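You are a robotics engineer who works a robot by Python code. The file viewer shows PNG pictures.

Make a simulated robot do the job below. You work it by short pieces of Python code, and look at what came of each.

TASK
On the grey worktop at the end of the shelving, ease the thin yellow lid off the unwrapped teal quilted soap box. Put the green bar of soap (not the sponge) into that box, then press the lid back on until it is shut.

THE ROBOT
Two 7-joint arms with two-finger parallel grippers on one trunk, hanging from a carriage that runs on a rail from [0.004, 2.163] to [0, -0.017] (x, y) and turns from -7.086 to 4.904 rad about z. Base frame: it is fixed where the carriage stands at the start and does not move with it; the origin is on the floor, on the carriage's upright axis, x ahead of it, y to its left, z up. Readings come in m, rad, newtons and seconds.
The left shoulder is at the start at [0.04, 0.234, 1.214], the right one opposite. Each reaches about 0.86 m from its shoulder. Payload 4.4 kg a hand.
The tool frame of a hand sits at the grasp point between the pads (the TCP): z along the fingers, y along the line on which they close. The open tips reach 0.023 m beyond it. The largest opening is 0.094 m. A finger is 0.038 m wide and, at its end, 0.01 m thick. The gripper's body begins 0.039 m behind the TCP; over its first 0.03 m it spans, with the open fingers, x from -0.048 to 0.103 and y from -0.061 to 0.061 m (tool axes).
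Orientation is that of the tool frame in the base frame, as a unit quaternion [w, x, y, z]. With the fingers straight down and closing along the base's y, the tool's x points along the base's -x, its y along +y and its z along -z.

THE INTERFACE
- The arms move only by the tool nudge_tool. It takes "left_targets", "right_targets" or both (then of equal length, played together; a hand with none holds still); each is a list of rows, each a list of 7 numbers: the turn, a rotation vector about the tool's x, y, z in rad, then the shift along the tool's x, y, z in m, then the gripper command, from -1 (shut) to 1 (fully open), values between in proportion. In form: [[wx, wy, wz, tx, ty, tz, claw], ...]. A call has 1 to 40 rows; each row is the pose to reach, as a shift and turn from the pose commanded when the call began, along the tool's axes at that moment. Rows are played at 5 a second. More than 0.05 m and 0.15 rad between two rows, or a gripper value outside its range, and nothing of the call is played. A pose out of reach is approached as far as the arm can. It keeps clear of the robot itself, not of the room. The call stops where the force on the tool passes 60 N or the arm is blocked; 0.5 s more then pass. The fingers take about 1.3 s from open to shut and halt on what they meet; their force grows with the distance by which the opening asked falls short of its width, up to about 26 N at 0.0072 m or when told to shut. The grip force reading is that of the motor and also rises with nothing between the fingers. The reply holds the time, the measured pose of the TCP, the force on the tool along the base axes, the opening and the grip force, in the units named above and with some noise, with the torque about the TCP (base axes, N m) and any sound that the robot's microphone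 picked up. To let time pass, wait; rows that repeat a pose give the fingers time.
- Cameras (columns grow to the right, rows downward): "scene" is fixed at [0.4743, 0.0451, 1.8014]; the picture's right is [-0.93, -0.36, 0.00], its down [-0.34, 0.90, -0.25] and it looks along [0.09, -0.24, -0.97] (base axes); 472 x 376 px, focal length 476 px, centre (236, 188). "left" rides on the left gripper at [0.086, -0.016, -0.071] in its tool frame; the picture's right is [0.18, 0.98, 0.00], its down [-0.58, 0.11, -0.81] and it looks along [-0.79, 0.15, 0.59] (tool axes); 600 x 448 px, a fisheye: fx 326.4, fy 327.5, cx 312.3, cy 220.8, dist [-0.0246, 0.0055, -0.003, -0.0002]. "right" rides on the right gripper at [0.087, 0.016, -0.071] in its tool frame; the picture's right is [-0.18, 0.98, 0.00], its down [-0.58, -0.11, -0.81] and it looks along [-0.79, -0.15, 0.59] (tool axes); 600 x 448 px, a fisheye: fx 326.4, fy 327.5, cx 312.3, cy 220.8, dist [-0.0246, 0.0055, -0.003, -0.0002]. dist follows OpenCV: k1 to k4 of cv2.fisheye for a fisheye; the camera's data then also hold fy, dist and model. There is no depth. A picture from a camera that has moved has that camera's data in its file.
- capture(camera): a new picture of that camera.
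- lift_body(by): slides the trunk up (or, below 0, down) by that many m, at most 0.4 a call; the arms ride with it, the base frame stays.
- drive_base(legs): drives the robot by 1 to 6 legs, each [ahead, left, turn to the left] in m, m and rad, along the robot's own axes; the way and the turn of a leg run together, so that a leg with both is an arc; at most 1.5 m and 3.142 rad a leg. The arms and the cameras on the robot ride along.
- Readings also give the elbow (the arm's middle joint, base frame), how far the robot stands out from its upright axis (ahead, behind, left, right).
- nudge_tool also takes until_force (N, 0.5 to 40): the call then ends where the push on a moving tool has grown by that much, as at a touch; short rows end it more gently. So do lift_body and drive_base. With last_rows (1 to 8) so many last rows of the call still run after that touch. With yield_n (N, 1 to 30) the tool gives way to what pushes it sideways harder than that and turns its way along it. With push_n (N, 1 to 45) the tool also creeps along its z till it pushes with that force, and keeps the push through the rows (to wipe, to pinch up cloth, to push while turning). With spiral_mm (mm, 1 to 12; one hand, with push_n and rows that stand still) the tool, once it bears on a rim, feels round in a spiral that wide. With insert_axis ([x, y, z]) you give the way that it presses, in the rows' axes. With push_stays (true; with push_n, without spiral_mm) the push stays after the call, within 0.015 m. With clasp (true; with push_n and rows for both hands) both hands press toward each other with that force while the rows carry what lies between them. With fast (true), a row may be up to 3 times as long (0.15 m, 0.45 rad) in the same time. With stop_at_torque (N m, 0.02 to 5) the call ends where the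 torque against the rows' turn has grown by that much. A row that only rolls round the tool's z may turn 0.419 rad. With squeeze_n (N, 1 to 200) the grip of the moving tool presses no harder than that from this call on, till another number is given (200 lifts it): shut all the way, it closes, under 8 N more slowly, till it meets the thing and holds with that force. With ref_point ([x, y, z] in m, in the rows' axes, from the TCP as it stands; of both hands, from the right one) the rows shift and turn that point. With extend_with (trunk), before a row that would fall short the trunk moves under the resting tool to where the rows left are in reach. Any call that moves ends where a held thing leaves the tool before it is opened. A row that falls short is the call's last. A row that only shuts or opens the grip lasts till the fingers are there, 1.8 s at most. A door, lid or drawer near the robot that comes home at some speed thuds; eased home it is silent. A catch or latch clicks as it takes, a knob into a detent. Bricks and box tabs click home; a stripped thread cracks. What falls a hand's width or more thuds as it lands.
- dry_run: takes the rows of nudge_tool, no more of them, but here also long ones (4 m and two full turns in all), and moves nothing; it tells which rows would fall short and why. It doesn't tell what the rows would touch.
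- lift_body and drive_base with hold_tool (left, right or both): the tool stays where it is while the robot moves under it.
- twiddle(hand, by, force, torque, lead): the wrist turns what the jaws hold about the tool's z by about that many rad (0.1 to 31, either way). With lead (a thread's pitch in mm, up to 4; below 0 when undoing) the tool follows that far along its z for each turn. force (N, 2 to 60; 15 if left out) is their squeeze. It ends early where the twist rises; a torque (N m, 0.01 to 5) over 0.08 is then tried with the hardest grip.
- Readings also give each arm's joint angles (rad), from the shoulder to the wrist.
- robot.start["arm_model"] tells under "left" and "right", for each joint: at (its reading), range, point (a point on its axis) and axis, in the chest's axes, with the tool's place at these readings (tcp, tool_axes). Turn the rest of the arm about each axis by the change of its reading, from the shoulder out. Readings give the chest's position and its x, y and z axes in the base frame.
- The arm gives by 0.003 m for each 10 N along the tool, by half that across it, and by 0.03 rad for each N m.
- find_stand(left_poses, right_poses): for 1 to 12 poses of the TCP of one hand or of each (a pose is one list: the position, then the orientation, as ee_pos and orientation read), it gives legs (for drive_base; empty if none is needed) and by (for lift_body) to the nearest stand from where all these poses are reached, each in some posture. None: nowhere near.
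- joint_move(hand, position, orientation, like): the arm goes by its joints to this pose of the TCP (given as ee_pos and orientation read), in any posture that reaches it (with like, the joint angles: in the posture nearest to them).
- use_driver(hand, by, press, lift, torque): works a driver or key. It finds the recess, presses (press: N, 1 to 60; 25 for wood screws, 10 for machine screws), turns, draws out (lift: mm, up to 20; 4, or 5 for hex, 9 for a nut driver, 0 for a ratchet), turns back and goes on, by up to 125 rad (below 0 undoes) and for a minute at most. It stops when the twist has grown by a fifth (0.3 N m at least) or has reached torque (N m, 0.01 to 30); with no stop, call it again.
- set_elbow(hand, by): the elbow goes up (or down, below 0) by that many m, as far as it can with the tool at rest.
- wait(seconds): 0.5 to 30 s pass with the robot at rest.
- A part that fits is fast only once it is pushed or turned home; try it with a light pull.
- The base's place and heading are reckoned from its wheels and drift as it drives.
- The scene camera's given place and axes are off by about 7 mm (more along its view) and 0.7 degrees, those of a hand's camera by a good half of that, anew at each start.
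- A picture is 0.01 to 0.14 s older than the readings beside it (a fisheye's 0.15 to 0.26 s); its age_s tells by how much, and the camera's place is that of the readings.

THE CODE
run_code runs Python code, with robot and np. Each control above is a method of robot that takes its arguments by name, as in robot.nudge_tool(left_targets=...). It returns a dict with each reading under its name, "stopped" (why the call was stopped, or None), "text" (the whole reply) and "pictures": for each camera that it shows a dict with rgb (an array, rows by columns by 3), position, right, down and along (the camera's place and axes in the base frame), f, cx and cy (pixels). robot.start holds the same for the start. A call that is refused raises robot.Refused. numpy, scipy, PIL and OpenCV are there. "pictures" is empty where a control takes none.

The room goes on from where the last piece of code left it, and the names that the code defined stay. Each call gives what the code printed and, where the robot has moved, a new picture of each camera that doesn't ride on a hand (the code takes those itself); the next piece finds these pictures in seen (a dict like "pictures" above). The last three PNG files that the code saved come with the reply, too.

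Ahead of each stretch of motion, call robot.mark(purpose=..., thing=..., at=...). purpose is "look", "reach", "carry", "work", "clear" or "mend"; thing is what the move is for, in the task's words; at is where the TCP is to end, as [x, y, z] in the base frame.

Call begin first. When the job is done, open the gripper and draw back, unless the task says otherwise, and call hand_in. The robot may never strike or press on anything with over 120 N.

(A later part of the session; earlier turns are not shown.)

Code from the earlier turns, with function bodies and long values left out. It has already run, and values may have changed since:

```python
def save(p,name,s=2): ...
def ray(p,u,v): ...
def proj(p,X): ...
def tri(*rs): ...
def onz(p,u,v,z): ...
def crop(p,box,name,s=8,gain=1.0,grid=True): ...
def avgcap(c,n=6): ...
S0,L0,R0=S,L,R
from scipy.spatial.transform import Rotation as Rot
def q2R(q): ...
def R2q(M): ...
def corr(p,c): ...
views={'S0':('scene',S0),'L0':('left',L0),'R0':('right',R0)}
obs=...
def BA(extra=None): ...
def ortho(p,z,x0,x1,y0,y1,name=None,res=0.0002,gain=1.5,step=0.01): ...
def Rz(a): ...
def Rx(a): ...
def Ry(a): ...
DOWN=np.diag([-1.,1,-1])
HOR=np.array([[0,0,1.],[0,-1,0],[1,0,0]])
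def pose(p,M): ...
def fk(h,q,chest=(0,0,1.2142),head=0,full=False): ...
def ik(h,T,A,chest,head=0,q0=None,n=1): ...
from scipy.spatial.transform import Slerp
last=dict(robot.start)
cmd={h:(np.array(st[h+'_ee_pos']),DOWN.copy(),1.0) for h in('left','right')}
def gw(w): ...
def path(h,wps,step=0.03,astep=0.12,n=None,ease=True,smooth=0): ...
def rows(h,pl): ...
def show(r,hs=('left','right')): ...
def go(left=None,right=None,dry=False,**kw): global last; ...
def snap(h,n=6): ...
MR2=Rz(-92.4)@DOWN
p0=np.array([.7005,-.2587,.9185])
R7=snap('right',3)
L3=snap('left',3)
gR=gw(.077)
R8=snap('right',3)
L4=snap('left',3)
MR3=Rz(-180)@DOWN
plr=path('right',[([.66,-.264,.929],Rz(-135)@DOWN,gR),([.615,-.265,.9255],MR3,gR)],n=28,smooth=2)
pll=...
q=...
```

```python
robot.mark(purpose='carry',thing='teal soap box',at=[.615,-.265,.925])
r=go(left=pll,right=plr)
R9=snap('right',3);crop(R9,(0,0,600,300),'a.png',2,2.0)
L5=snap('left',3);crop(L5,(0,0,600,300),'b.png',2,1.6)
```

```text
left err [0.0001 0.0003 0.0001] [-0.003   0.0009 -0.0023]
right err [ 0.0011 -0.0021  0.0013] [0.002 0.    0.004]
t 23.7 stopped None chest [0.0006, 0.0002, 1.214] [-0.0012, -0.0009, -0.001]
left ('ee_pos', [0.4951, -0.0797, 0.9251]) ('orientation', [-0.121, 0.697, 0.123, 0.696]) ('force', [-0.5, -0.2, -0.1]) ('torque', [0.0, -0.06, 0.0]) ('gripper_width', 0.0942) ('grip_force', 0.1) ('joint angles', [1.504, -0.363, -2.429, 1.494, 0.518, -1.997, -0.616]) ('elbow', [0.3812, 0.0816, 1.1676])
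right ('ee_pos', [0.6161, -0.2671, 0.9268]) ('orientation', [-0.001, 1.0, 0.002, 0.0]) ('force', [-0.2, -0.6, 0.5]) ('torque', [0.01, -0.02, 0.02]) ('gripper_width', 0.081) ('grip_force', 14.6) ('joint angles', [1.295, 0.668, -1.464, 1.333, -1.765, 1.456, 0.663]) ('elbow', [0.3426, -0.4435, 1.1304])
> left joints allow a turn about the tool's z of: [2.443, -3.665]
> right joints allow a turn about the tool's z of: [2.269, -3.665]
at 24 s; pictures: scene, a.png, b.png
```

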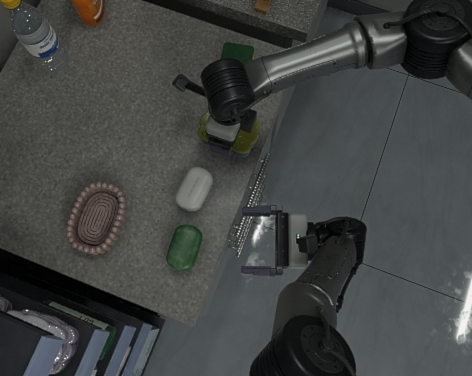

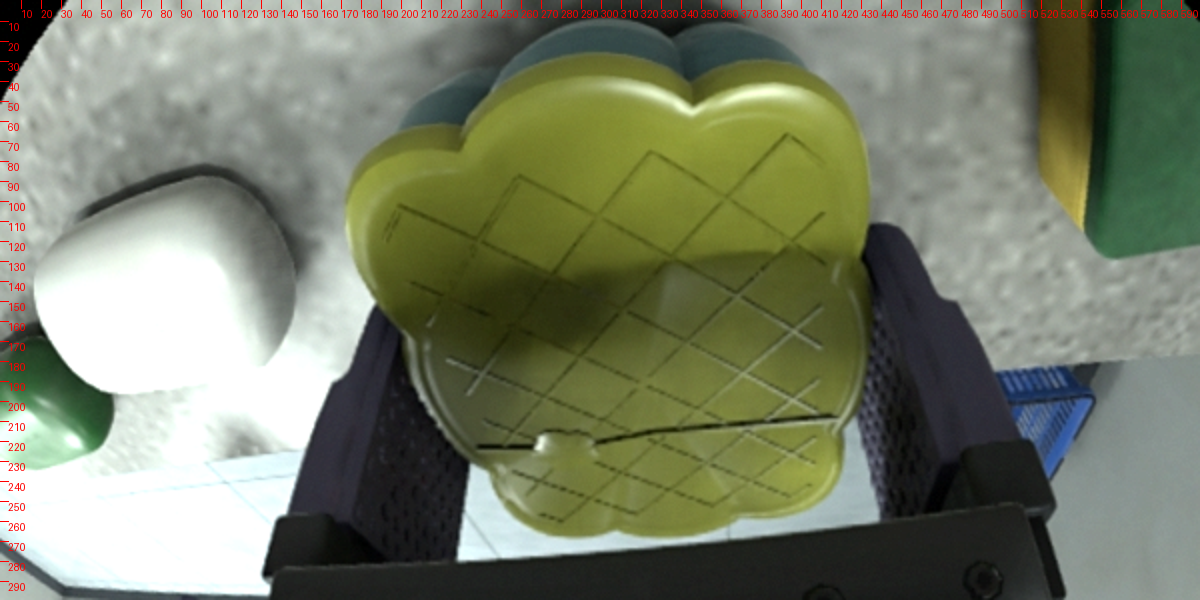

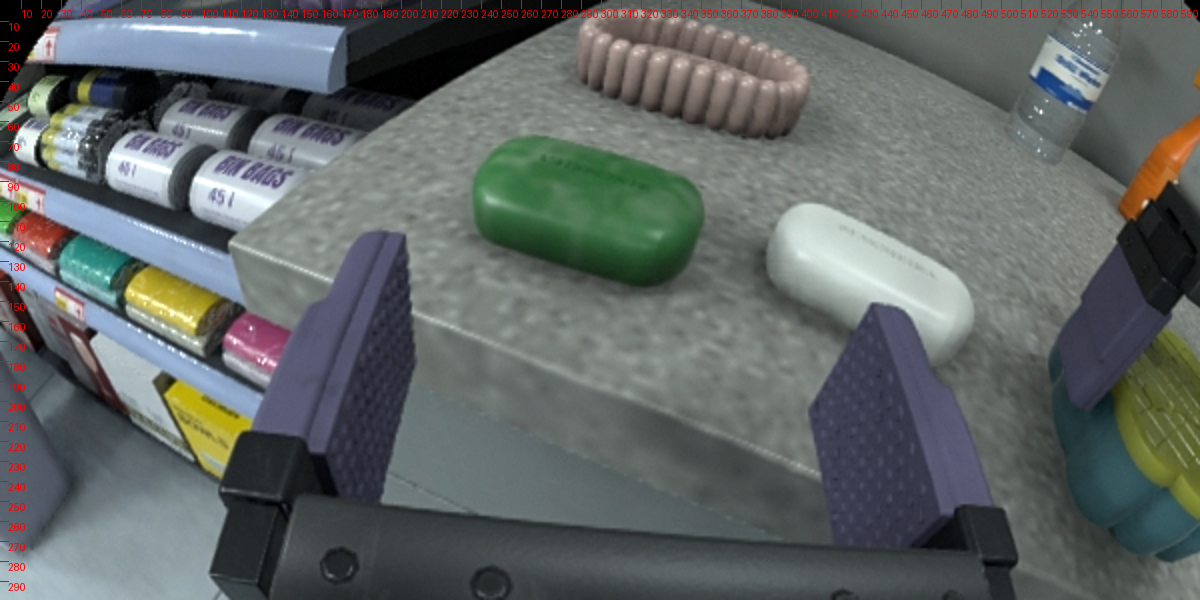

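```python
S1=avgcap('scene',3)
robot.mark(purpose='reach',thing='teal soap box',at=[.571,-.266,.886])
r=robot.drive_base(legs=[[0,0,-0.349]],hold_tool='right');last=r;show(r)
def resync(h,r,g=None):
    cmd[h]=(np.array(r[h+'_ee_pos']),q2R(r[h+'_orientation']),cmd[h][2] if g is None else g)
resync('left',r);resync('right',r)
R10=snap('right',3);crop(R10,(0,0,600,300),'a.png',2,2.0)
L6=snap('left',4);crop(L6,(0,0,600,300),'b.png',2,1.6)
crop(L6,(220,20,400,170),'c.png',7,1.8)
```

```text
t 27.1 stopped None chest [0.0005, 0.0002, 1.214] [-0.0012, -0.0022, -0.351]
left ('ee_pos', [0.4369, -0.2438, 0.9246]) ('orientation', [0.002, 0.707, 0.0, 0.707]) ('force', [-0.7, -0.3, 0.2]) ('torque', [-0.01, 0.01, -0.01]) ('gripper_width', 0.0942) ('grip_force', 0.1) ('joint angles', [1.504, -0.363, -2.429, 1.491, 0.518, -1.995, -0.616]) ('elbow', [0.3862, -0.0543, 1.1663])
right ('ee_pos', [0.6158, -0.2672, 0.9269]) ('orientation', [0.004, 1.0, -0.001, -0.001]) ('force', [-0.4, 0.4, -0.3]) ('torque', [0.01, 0.0, 0.0]) ('gripper_width', 0.081) ('grip_force', 15.4) ('joint angles', [1.346, 0.072, -1.497, 0.792, -1.777, 1.459, 0.377]) ('elbow', [0.3023, -0.3513, 1.1316])
at 27 s; pictures: scene, a.png, b.png, c.png
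```

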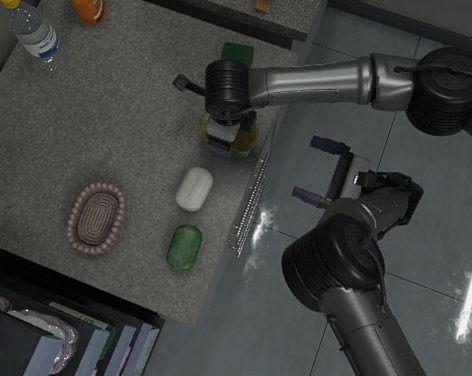

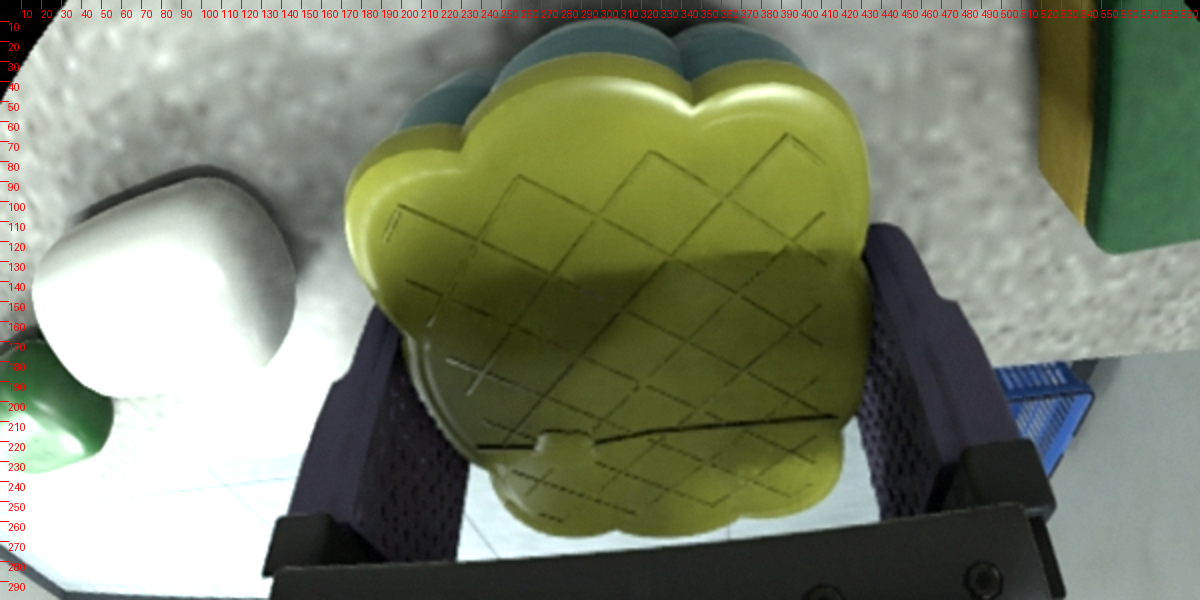

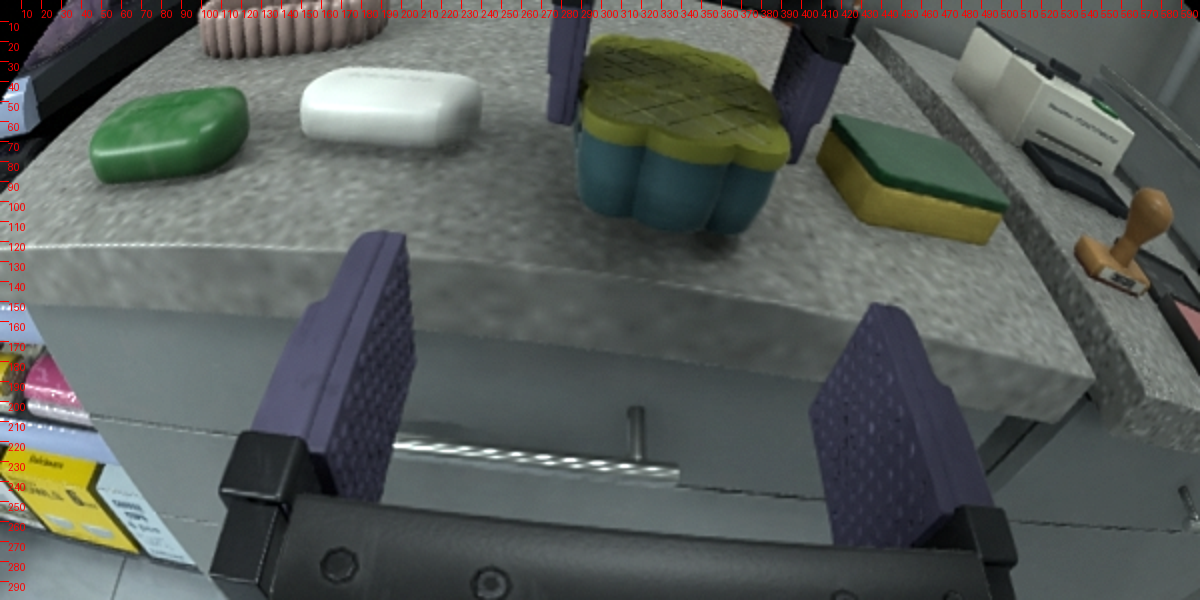

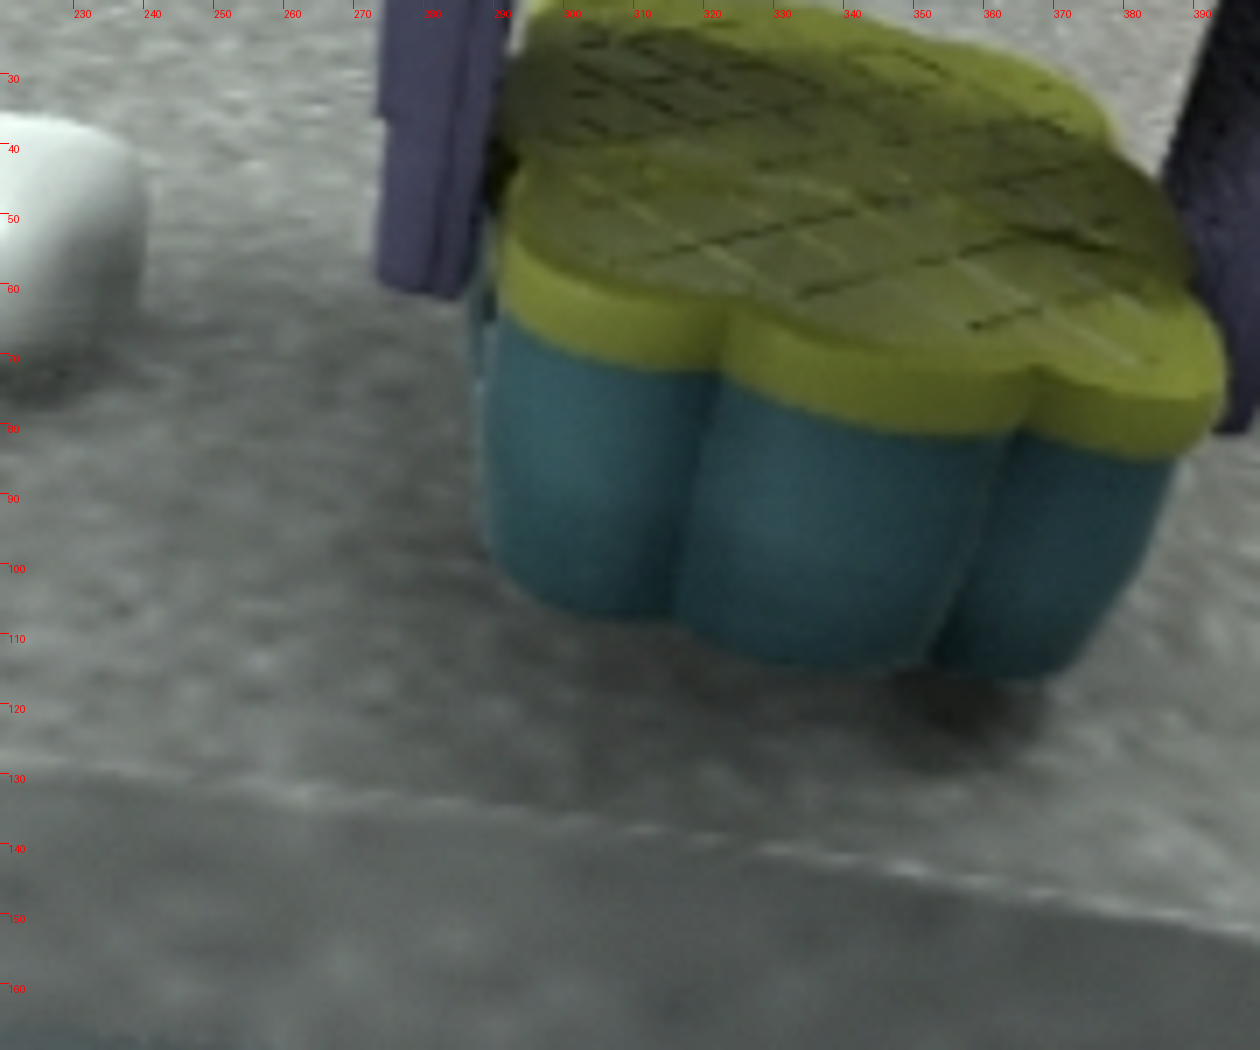

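```python
crop(L6,(380,30,600,230),'a.png',6,1.8)
crop(L5,(90,40,500,200),'b.png',4,1.4)
crop(L6,(20,20,260,140),'c.png',6,1.2)
```

```text
at 27 s; pictures: a.png, b.png, c.png
```

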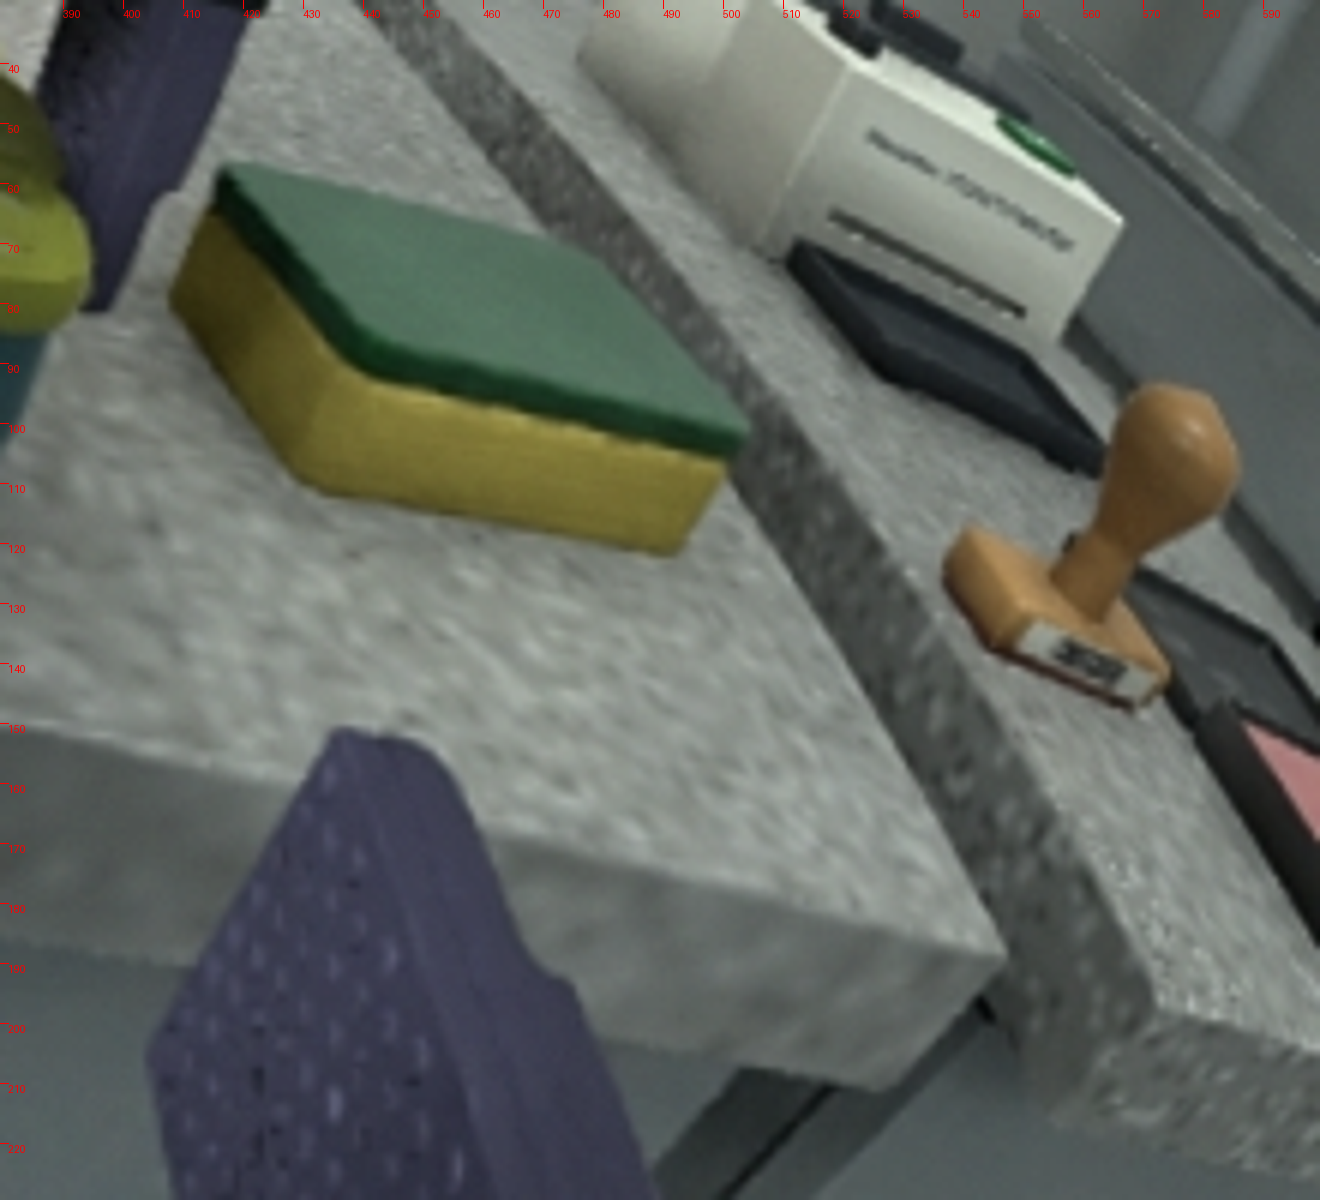

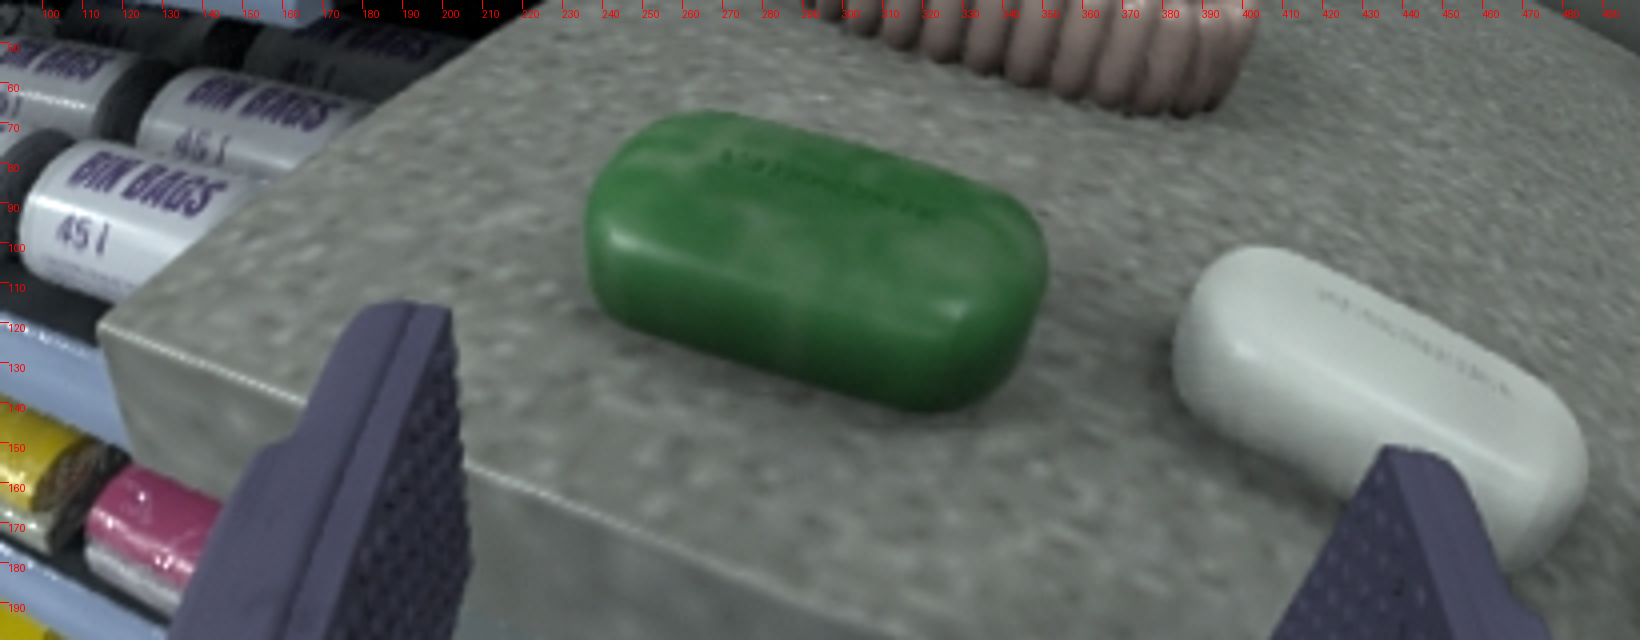

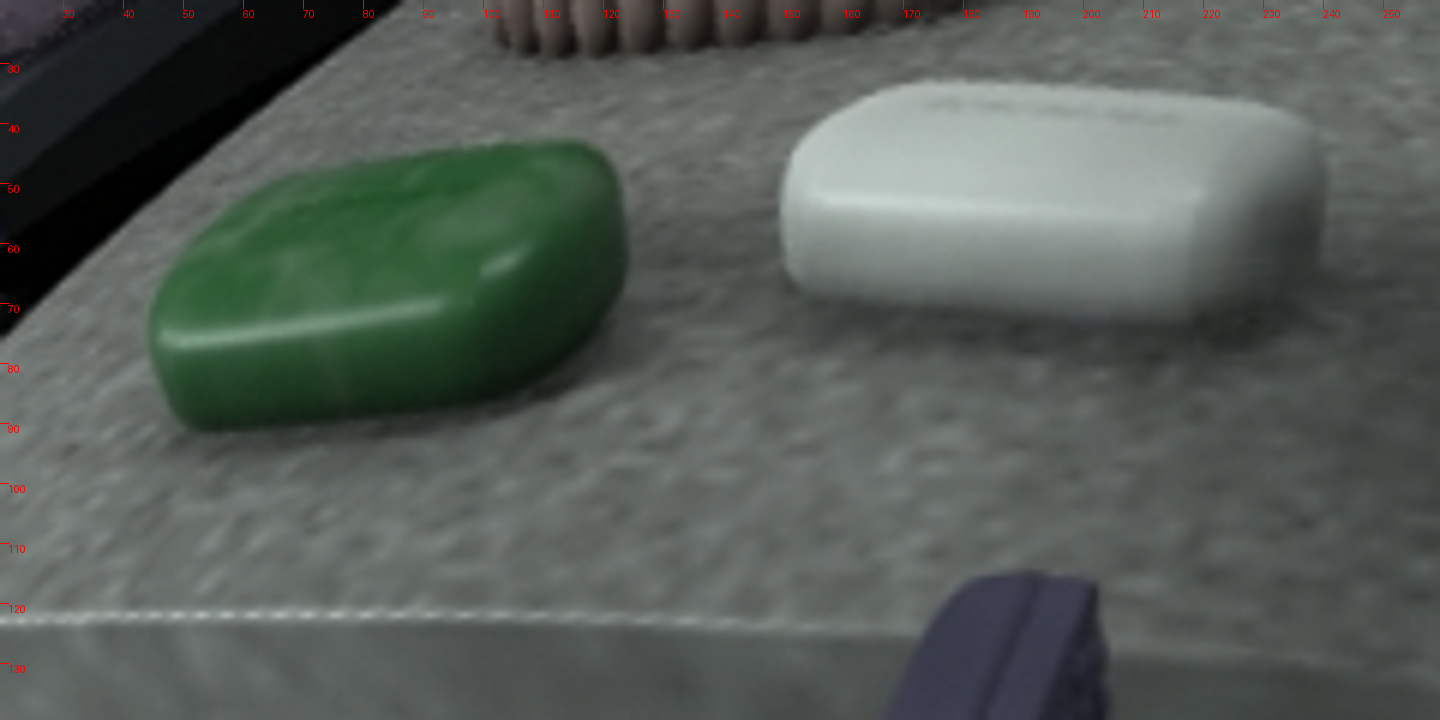

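```python
views['L5']=('left',L5);views['L6']=('left',L6);views['R10']=('right',R10)
obs['c1']['L6']=(546.5,189);obs['c2']['L5']=(114,120);obs['k']['L6']=(572,197)
obs['s1']['L6']=(504,101);obs['s2'].update({'L6':(440,85),'R10':(555,126)});obs['s3']['L6']=(417,57);obs['s4']['L6']=(477,70.5)
obs['w1'].update({'L5':(467,137),'L6':(217,39.5)});obs['w2'].update({'L5':(418.5,112),'L6':(173.5,37)})
obs['g1']={'L5':(269,78),'L0':(186.5,17.5),'L6':(65,56)};obs['g2']={'L5':(323,93),'L0':(149,19.5),'L6':(97,49.5)}
obs['q1']={'L6':(333.5,62),'R10':(318,256.5)};obs['q2']={'L6':(358,66.5),'R10':(356,253)};obs['q3']={'L6':(309,57),'R10':(280,260)}
def ex(X): return [(X['c1'][2]-X['c2'][2])/.001,(X['e1'][2]+X['e2'][2]-X['e3'][2]-X['e4'][2])/.002]
C,G,X,s=BA(ex)
print(C);print(G);[print(k,v) for k,v in X.items()];print(np.abs(s.fun).max(),s.fun.std())
L6c=corr(L6,C['left']);L5c=corr(L5,C['left']);Sc=corr(S0,C['scene'])
T,M,_=cmd['right']
print('tips',proj(L6c,T+M@[-.018,-.0405,.0225]),proj(L6c,T+M@[-.018,.0505,.0225]))
for uv in [(322.5,72.3),(365,81),(323.5,63),(367.5,72)]:
    o,d=ray(L6c,*uv);print(o+d*(T[0]-.0525-o[0])/d[0])
for uv in [(262,133),(350,143.5),(60,122)]: print(onz(L6c,*uv,X['c1'][2]))
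for uv in [(150,134),(230,165)]: print(onz(L5c,*uv,X['c1'][2]))
print(onz(corr(R10,C['right']),550,179,X['c1'][2]))
```

```text
{'scene': array([-0.0022,  0.0013,  0.023 , -0.0094, -0.0063,  0.0021]), 'left': array([ 0.0004,  0.0005, -0.0103, -0.0006, -0.01  ,  0.0009]), 'right': array([-0.0027, -0.001 , -0.0011, -0.0065,  0.002 ,  0.0006])}
[[ 0.0191  0.0472  0.0207]
 [-0.0176  0.0472  0.0208]
 [ 0.0284  0.0378 -0.0497]
 [ 0.0287  0.0207 -0.0498]
 [ 0.0194  0.0469 -0.0299]]
n1 [ 0.6481 -0.2775  0.9162]
n2 [ 0.6484 -0.2359  0.9152]
e1 [ 0.6695 -0.2071  0.9147]
e2 [ 0.6999 -0.2067  0.9163]
f1 [ 0.7219 -0.279   0.9164]
c1 [ 0.5472 -0.4958  0.8689]
c2 [0.5474 0.0992 0.8692]
w1 [ 0.6383 -0.1595  0.9001]
w2 [ 0.642  -0.1169  0.9001]
s1 [ 0.6367 -0.4564  0.9019]
s2 [ 0.6218 -0.3682  0.9023]
s3 [ 0.6813 -0.3585  0.9006]
s4 [ 0.6969 -0.4459  0.9033]
k [ 0.548  -0.5482  0.8673]
cap [ 1.0221 -0.2942  1.0799]
f2 [ 0.7214 -0.2367  0.9168]
e3 [ 0.6692 -0.3095  0.9157]
e4 [ 0.7001 -0.3098  0.9153]
k1 [ 0.7201 -0.2739  0.9158]
k2 [ 0.6488 -0.2696  0.9159]
k3 [ 0.6729 -0.2728  0.9161]
g1 [ 0.6146 -0.0048  0.8987]
g2 [ 0.6151 -0.0466  0.9009]
q1 [ 0.5723 -0.2596  0.9225]
q2 [ 0.5727 -0.2774  0.9229]
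q3 [ 0.5726 -0.2413  0.9227]
12.002316488545972 1.1163844728262096
tips [288.4791  62.1482] [398.6985  82.4547]
[ 0.5633 -0.2505  0.9172]
[ 0.5633 -0.2807  0.9166]
[ 0.5633 -0.2497  0.9245]
[ 0.5633 -0.2804  0.9241]
[ 0.5476 -0.2153  0.8689]
[ 0.5496 -0.2811  0.8689]
[ 0.5473 -0.0366  0.8689]
[0.5472 0.0581 0.8689]
[ 0.5466 -0.0121  0.8689]
[ 0.5443 -0.4218  0.8689]
at 27 s; pictures: none, as the robot has not moved
```

```python
del obs['s2']['R10']
C,G,X,s=BA(ex);print(C,X['c1'],X['q1'],X['g1'],X['g2'],np.abs(s.fun).max());print(G)
pl=path('left',[([.505,-.2655,.896],HOR,1),([.568,-.2655,.8945],HOR,1)],step=.014,smooth=3)
go(left=pl,dry=True)
r=go(left=pl)
L7=snap('left',4);crop(L7,(130,0,530,290),'a.png',4,1.8)
R11=snap('right',3);crop(R11,(0,0,600,300),'b.png',2,2.0)
```

```text
{'scene': array([-0.0022,  0.001 ,  0.0229, -0.0101, -0.0066,  0.0038]), 'left': array([ 0.0005,  0.0004, -0.0104, -0.0021, -0.0106,  0.0017]), 'right': array([-0.0027, -0.001 , -0.0014, -0.0058,  0.0018,  0.0025])} [ 0.5467 -0.4955  0.8686] [ 0.5721 -0.2595  0.9223] [ 0.6149 -0.0047  0.8985] [ 0.6153 -0.0466  0.9006] 4.07497015564708
[[ 0.0191  0.0472  0.0207]
 [-0.0176  0.0473  0.0208]
 [ 0.0285  0.0379 -0.0497]
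 [ 0.0287  0.0208 -0.0498]
 [ 0.0195  0.047  -0.0299]]
every row is in reach
left err [0.0012 0.0003 0.0023] [-0.0014  0.     -0.0014]
t 30.1 stopped None chest [0.0005, 0.0003, 1.2135] [-0.0012, -0.0022, -0.351]
left ('ee_pos', [0.5692, -0.2652, 0.8968]) ('orientation', [0.001, 0.707, 0.0, 0.707]) ('force', [-0.2, -0.1, 0.7]) ('torque', [-0.02, -0.04, -0.01]) ('gripper_width', 0.0942) ('grip_force', 0.1) ('joint angles', [1.22, -0.164, -2.1, 1.044, -0.037, -1.658, -0.997]) ('elbow', [0.4053, 0.0084, 1.0724])
> left joints allow a turn about the tool's z of: [2.269, -4.538]
at 30 s; pictures: scene, a.png, b.png
```

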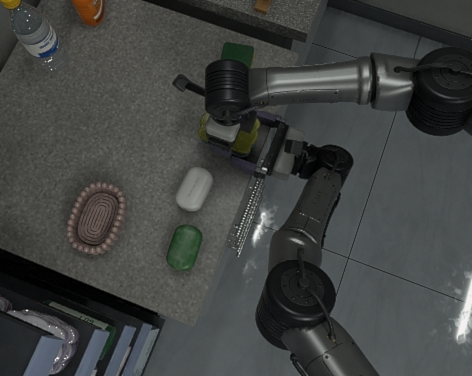

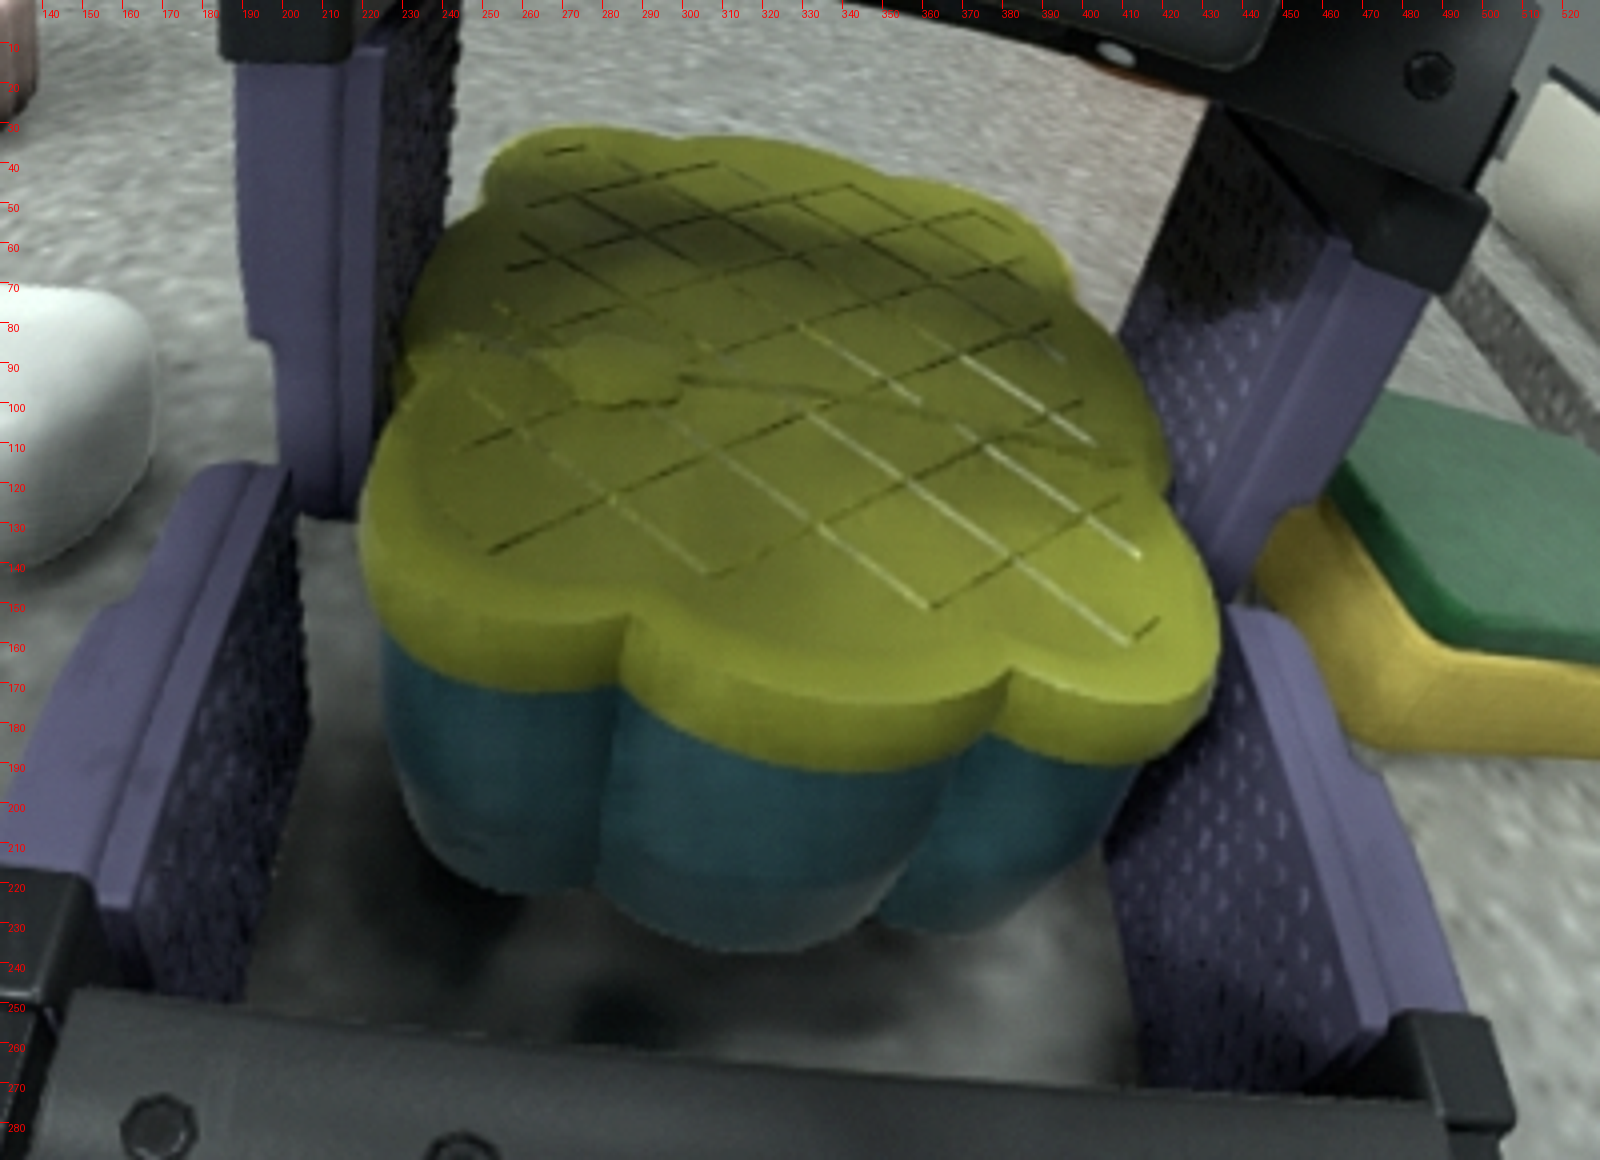

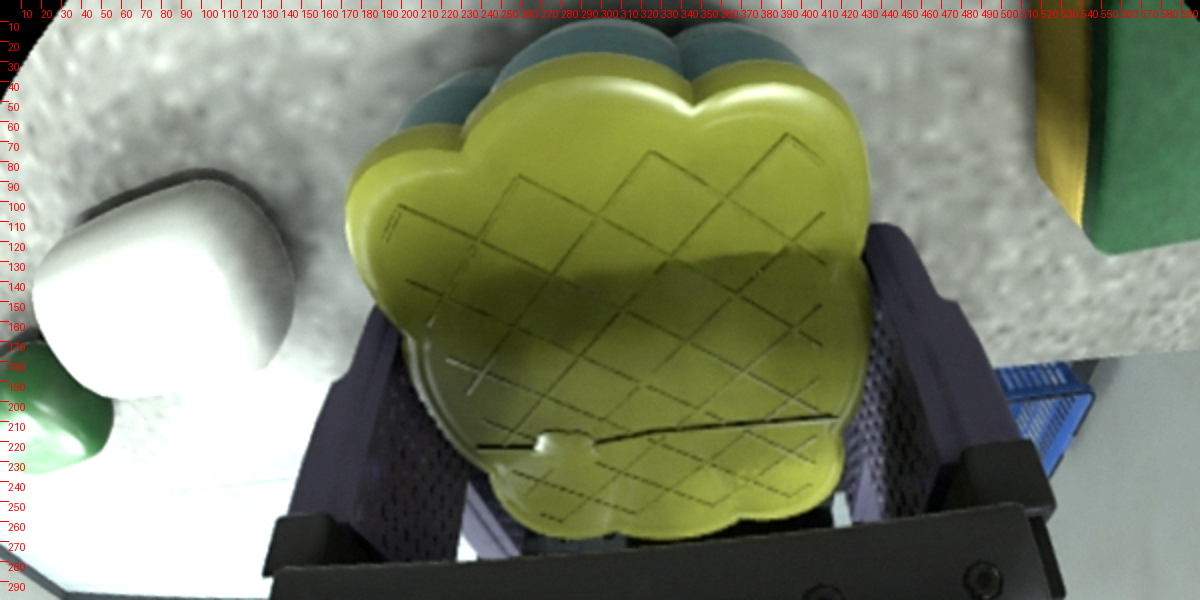

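```python
L7c=corr(L7,C['left'])
def pair(p,a,b,w):
    o,d1=ray(p,*a);o,d2=ray(p,*b);d1=d1/d1[0];d2=d2/d2[0];t=w/abs(d1[1]-d2[1]);return o+d1*t,o+d2*t,o+(d1+d2)*t/2
print('tips',pair(L7c,(202,116),(436,151),.0942))
print('tips low',pair(L7c,(207,181),(404.5,206),.0942))
print('padback',pair(L7c,(162,226),(470,258),.0942))
print('notch low',pair(L7c,(284.5,170.5),(376,183),.0306))
print('quilt',pair(L7c,(251.5,137.5),(411,160),.0546))
print('r padback',pair(L7c,(225,11.5),(462,58),.081))
for a,b in [((284.5,170.5),(322.5,72.3)),((376,183),(365,81)),((307,143),(333.5,62)),((362,151),(358,66.5))]:
    print(tri(ray(L7c,*a),ray(corr(L6,C['left']),*b)))
R11c=corr(R11,C['right'])
for a,b in [((307,143),(318,256.5)),((362,151),(356,253)),((251.5,137.5),(280,260)),((411,160),(394,248))]:
    print(tri(ray(L7c,*a),ray(R11c,*b)))
```

```text
tips (array([ 0.5893, -0.2189,  0.9146]), array([ 0.5893, -0.3131,  0.9146]), array([ 0.5893, -0.266 ,  0.9146]))
tips low (array([ 0.5887, -0.2192,  0.8787]), array([ 0.5887, -0.3134,  0.8781]), array([ 0.5887, -0.2663,  0.8784]))
padback (array([ 0.5388, -0.2192,  0.9149]), array([ 0.5388, -0.3134,  0.9143]), array([ 0.5388, -0.2663,  0.9146]))
notch low (array([ 0.5647, -0.252 ,  0.915 ]), array([ 0.5647, -0.2826,  0.915 ]), array([ 0.5647, -0.2673,  0.915 ]))
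quilt (array([ 0.5724, -0.2401,  0.9205]), array([ 0.5724, -0.2947,  0.9212]), array([ 0.5724, -0.2674,  0.9208]))
r padback (array([ 0.5935, -0.2258,  0.9551]), array([ 0.5935, -0.3068,  0.9558]), array([ 0.5935, -0.2663,  0.9554]))
(array([ 0.563 , -0.2512,  0.9169]), [np.float64(0.0007120477766612475), np.float64(0.0007120477766613327)])
(array([ 0.5626, -0.2811,  0.9169]), [np.float64(0.0005399347806474373), np.float64(0.0005399347806471708)])
(array([ 0.5699, -0.2575,  0.9232]), [np.float64(0.00032993521988787007), np.float64(0.0003299352198879325)])
(array([ 0.5688, -0.2748,  0.9241]), [np.float64(0.0005175892010868072), np.float64(0.0005175892010867269)])
(array([ 0.5712, -0.2589,  0.9219]), [np.float64(0.0009432058711981837), np.float64(0.0009432058711981484)])
(array([ 0.5714, -0.2771,  0.9221]), [np.float64(0.0007974040037301584), np.float64(0.0007974040037300817)])
(array([ 0.5708, -0.2407,  0.9217]), [np.float64(0.00046509523113954636), np.float64(0.0004650952311395908)])
(array([ 0.5718, -0.2951,  0.9219]), [np.float64(0.0007304123886096519), np.float64(0.0007304123886095126)])
at 30 s; pictures: none, as the robot has not moved
```

```python
pL=np.array([.569,-.2665,.8915])
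gL=gw(.069)
r=go(left=path('left',[(pL,HOR,1)],n=2)+[(pL,HOR,gL)]*6);show(r,['right'])
L8=snap('left',4);crop(L8,(130,0,530,290),'a.png',4,1.8)
```

```text
left err [0.0013 0.0002 0.0012] [-0.0042  0.     -0.0014]
t 32.5 stopped None chest [0.0006, 0.0003, 1.2135] [-0.0012, -0.0022, -0.351]
left ('ee_pos', [0.5703, -0.2663, 0.8927]) ('orientation', [0.002, 0.707, 0.001, 0.707]) ('force', [-1.4, 1.5, -0.1]) ('torque', [-0.04, 0.02, 0.07]) ('gripper_width', 0.0777) ('grip_force', 22.0) ('joint angles', [1.213, -0.169, -2.101, 1.025, -0.038, -1.648, -0.995]) ('elbow', [0.4031, 0.0065, 1.0706])
> left joints allow a turn about the tool's z of: [2.269, -4.538]
t 32.5 stopped None chest [0.0006, 0.0003, 1.2135] [-0.0012, -0.0022, -0.351]
right ('ee_pos', [0.6158, -0.2672, 0.927]) ('orientation', [0.004, 1.0, -0.001, 0.0]) ('force', [-0.7, -1.3, 0.4]) ('torque', [-0.03, -0.01, 0.01]) ('gripper_width', 0.081) ('grip_force', 14.8) ('joint angles', [1.347, 0.072, -1.497, 0.794, -1.777, 1.459, 0.379]) ('elbow', [0.304, -0.3557, 1.1332])
> left joints allow a turn about the tool's z of: [2.269, -4.538]
at 33 s; pictures: scene, a.png
```

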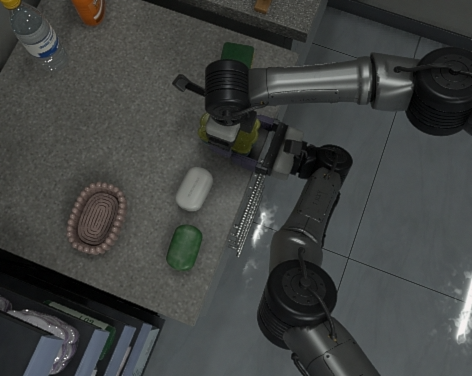

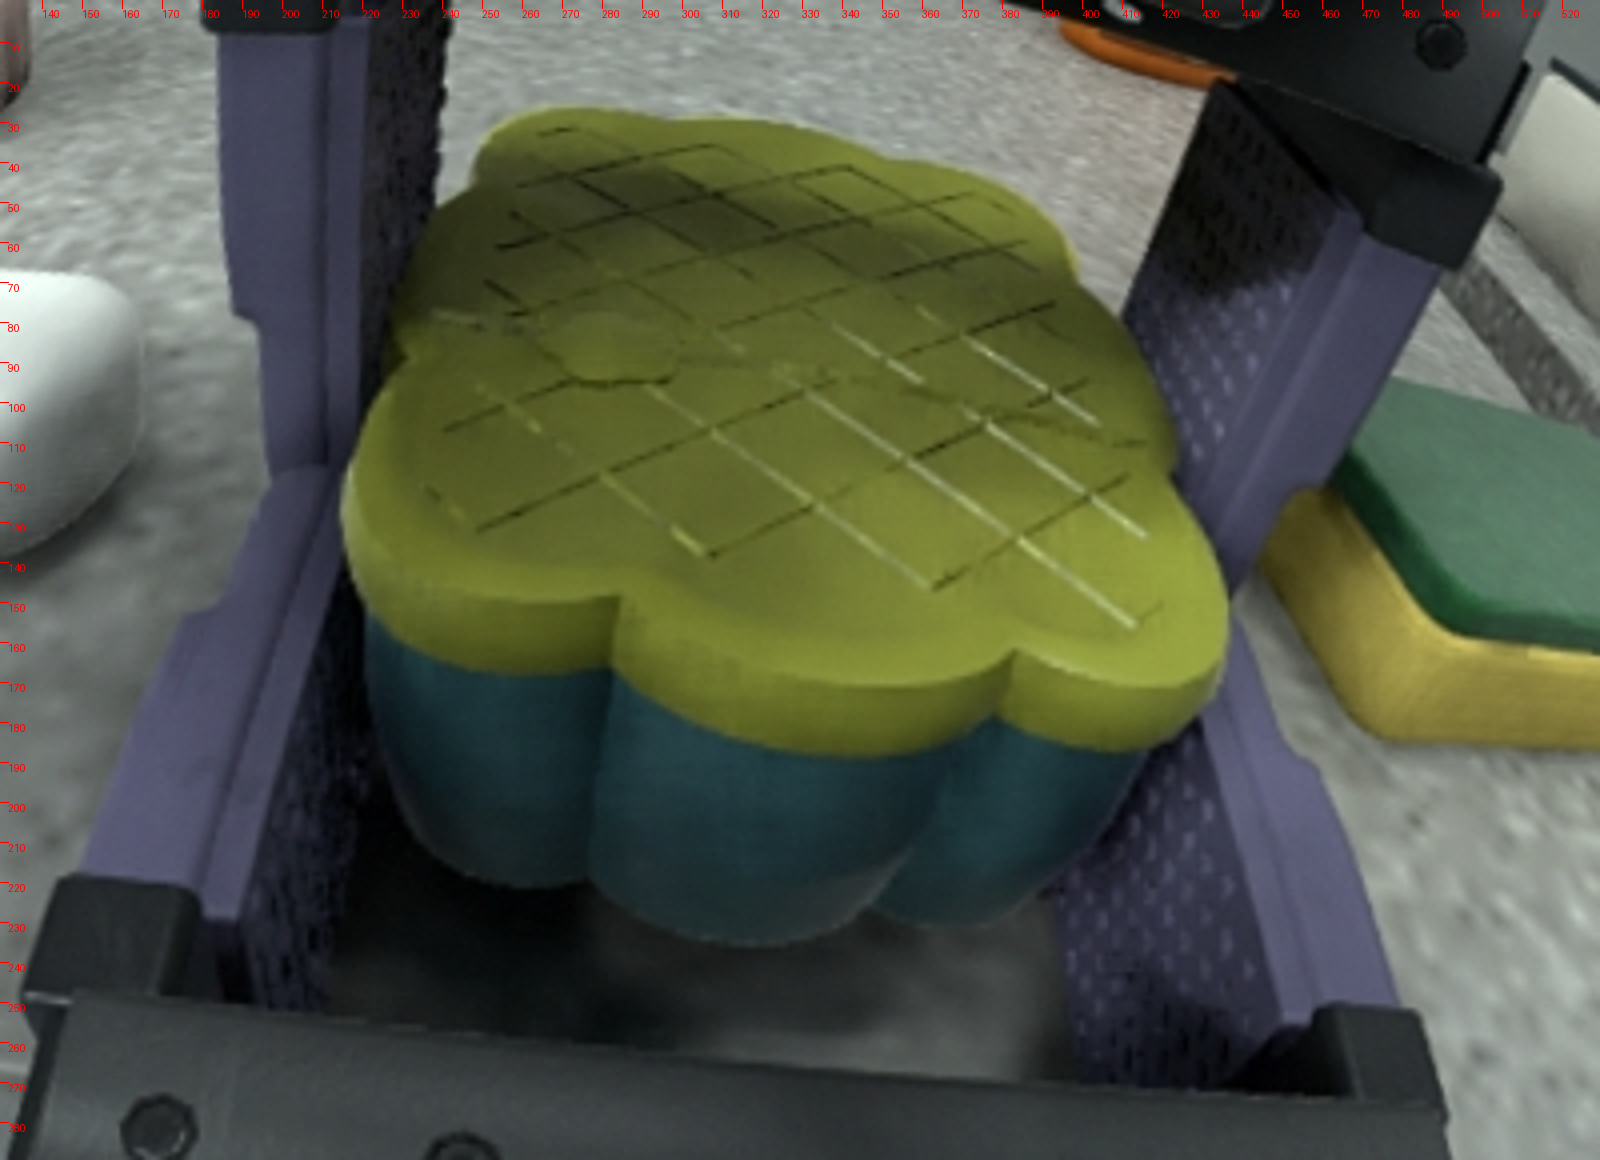

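```python
robot.mark(purpose='carry',thing='teal soap box',at=[.570,-.266,.888])
pR,MRn,_=cmd['right']
r=go(right=[(pR,MRn,gw(.088))]*3)
r=go(left=path('left',[(pL-[0,0,.009],HOR,gL)],n=9,ease=False),until_force=2.0);show(r,['right'])
L9=snap('left',4);crop(L9,(130,0,530,290),'a.png',4,1.8)
R12=snap('right',3);crop(R12,(100,0,560,300),'b.png',3,2.0)
```

```text
right err [-0.0001  0.0001  0.    ] [-0.    -0.002  0.   ]
t 33.9 stopped None chest [0.0006, 0.0003, 1.2135] [-0.0012, -0.0022, -0.351]
right ('ee_pos', [0.6157, -0.2671, 0.9269]) ('orientation', [0.004, 1.0, -0.001, 0.0]) ('force', [-0.3, -0.7, -0.5]) ('torque', [0.0, 0.01, 0.02]) ('gripper_width', 0.088) ('grip_force', 0.0) ('joint angles', [1.347, 0.072, -1.497, 0.794, -1.777, 1.459, 0.379]) ('elbow', [0.304, -0.3557, 1.1332])
> right joints allow a turn about the tool's z of: [2.618, -3.316]
left err [ 0.0011 -0.0002  0.0079] [-0.0014  0.     -0.0014]
t 35.1 stopped stopped in row 4 (left hand): the force on the tool changed by as much as was asked; the commanded pose now lies on the row's line, as far along as the tool got chest [0.0006, 0.0003, 1.2135] [-0.0012, -0.0022, -0.351]
left ('ee_pos', [0.5701, -0.2667, 0.8904]) ('orientation', [0.001, 0.707, 0.0, 0.707]) ('force', [1.0, -0.2, 0.6]) ('torque', [0.02, 0.02, -0.03]) ('gripper_width', 0.0777) ('grip_force', 21.9) ('joint angles', [1.208, -0.173, -2.103, 1.018, -0.04, -1.644, -0.993]) ('elbow', [0.404, 0.0061, 1.0686])
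> left joints allow a turn about the tool's z of: [2.269, -4.538]
> stopped in row 4 (left hand): the force on the tool changed by as much as was asked; the commanded pose now lies on the row's line, as far along as the tool got
t 35.1 stopped stopped in row 4 (left hand): the force on the tool changed by as much as was asked; the commanded pose now lies on the row's line, as far along as the tool got chest [0.0006, 0.0003, 1.2135] [-0.0012, -0.0022, -0.351]
right ('ee_pos', [0.6158, -0.2672, 0.9269]) ('orientation', [0.004, 1.0, -0.001, 0.0]) ('force', [0.3, -0.6, -0.2]) ('torque', [0.02, 0.0, 0.01]) ('gripper_width', 0.088) ('grip_force', 0.1) ('joint angles', [1.347, 0.072, -1.497, 0.794, -1.777, 1.459, 0.379]) ('elbow', [0.304, -0.3557, 1.1332])
> left joints allow a turn about the tool's z of: [2.269, -4.538]
> stopped in row 4 (left hand): the force on the tool changed by as much as was asked; the commanded pose now lies on the row's line, as far along as the tool got
at 35 s; pictures: scene, a.png, b.png
```

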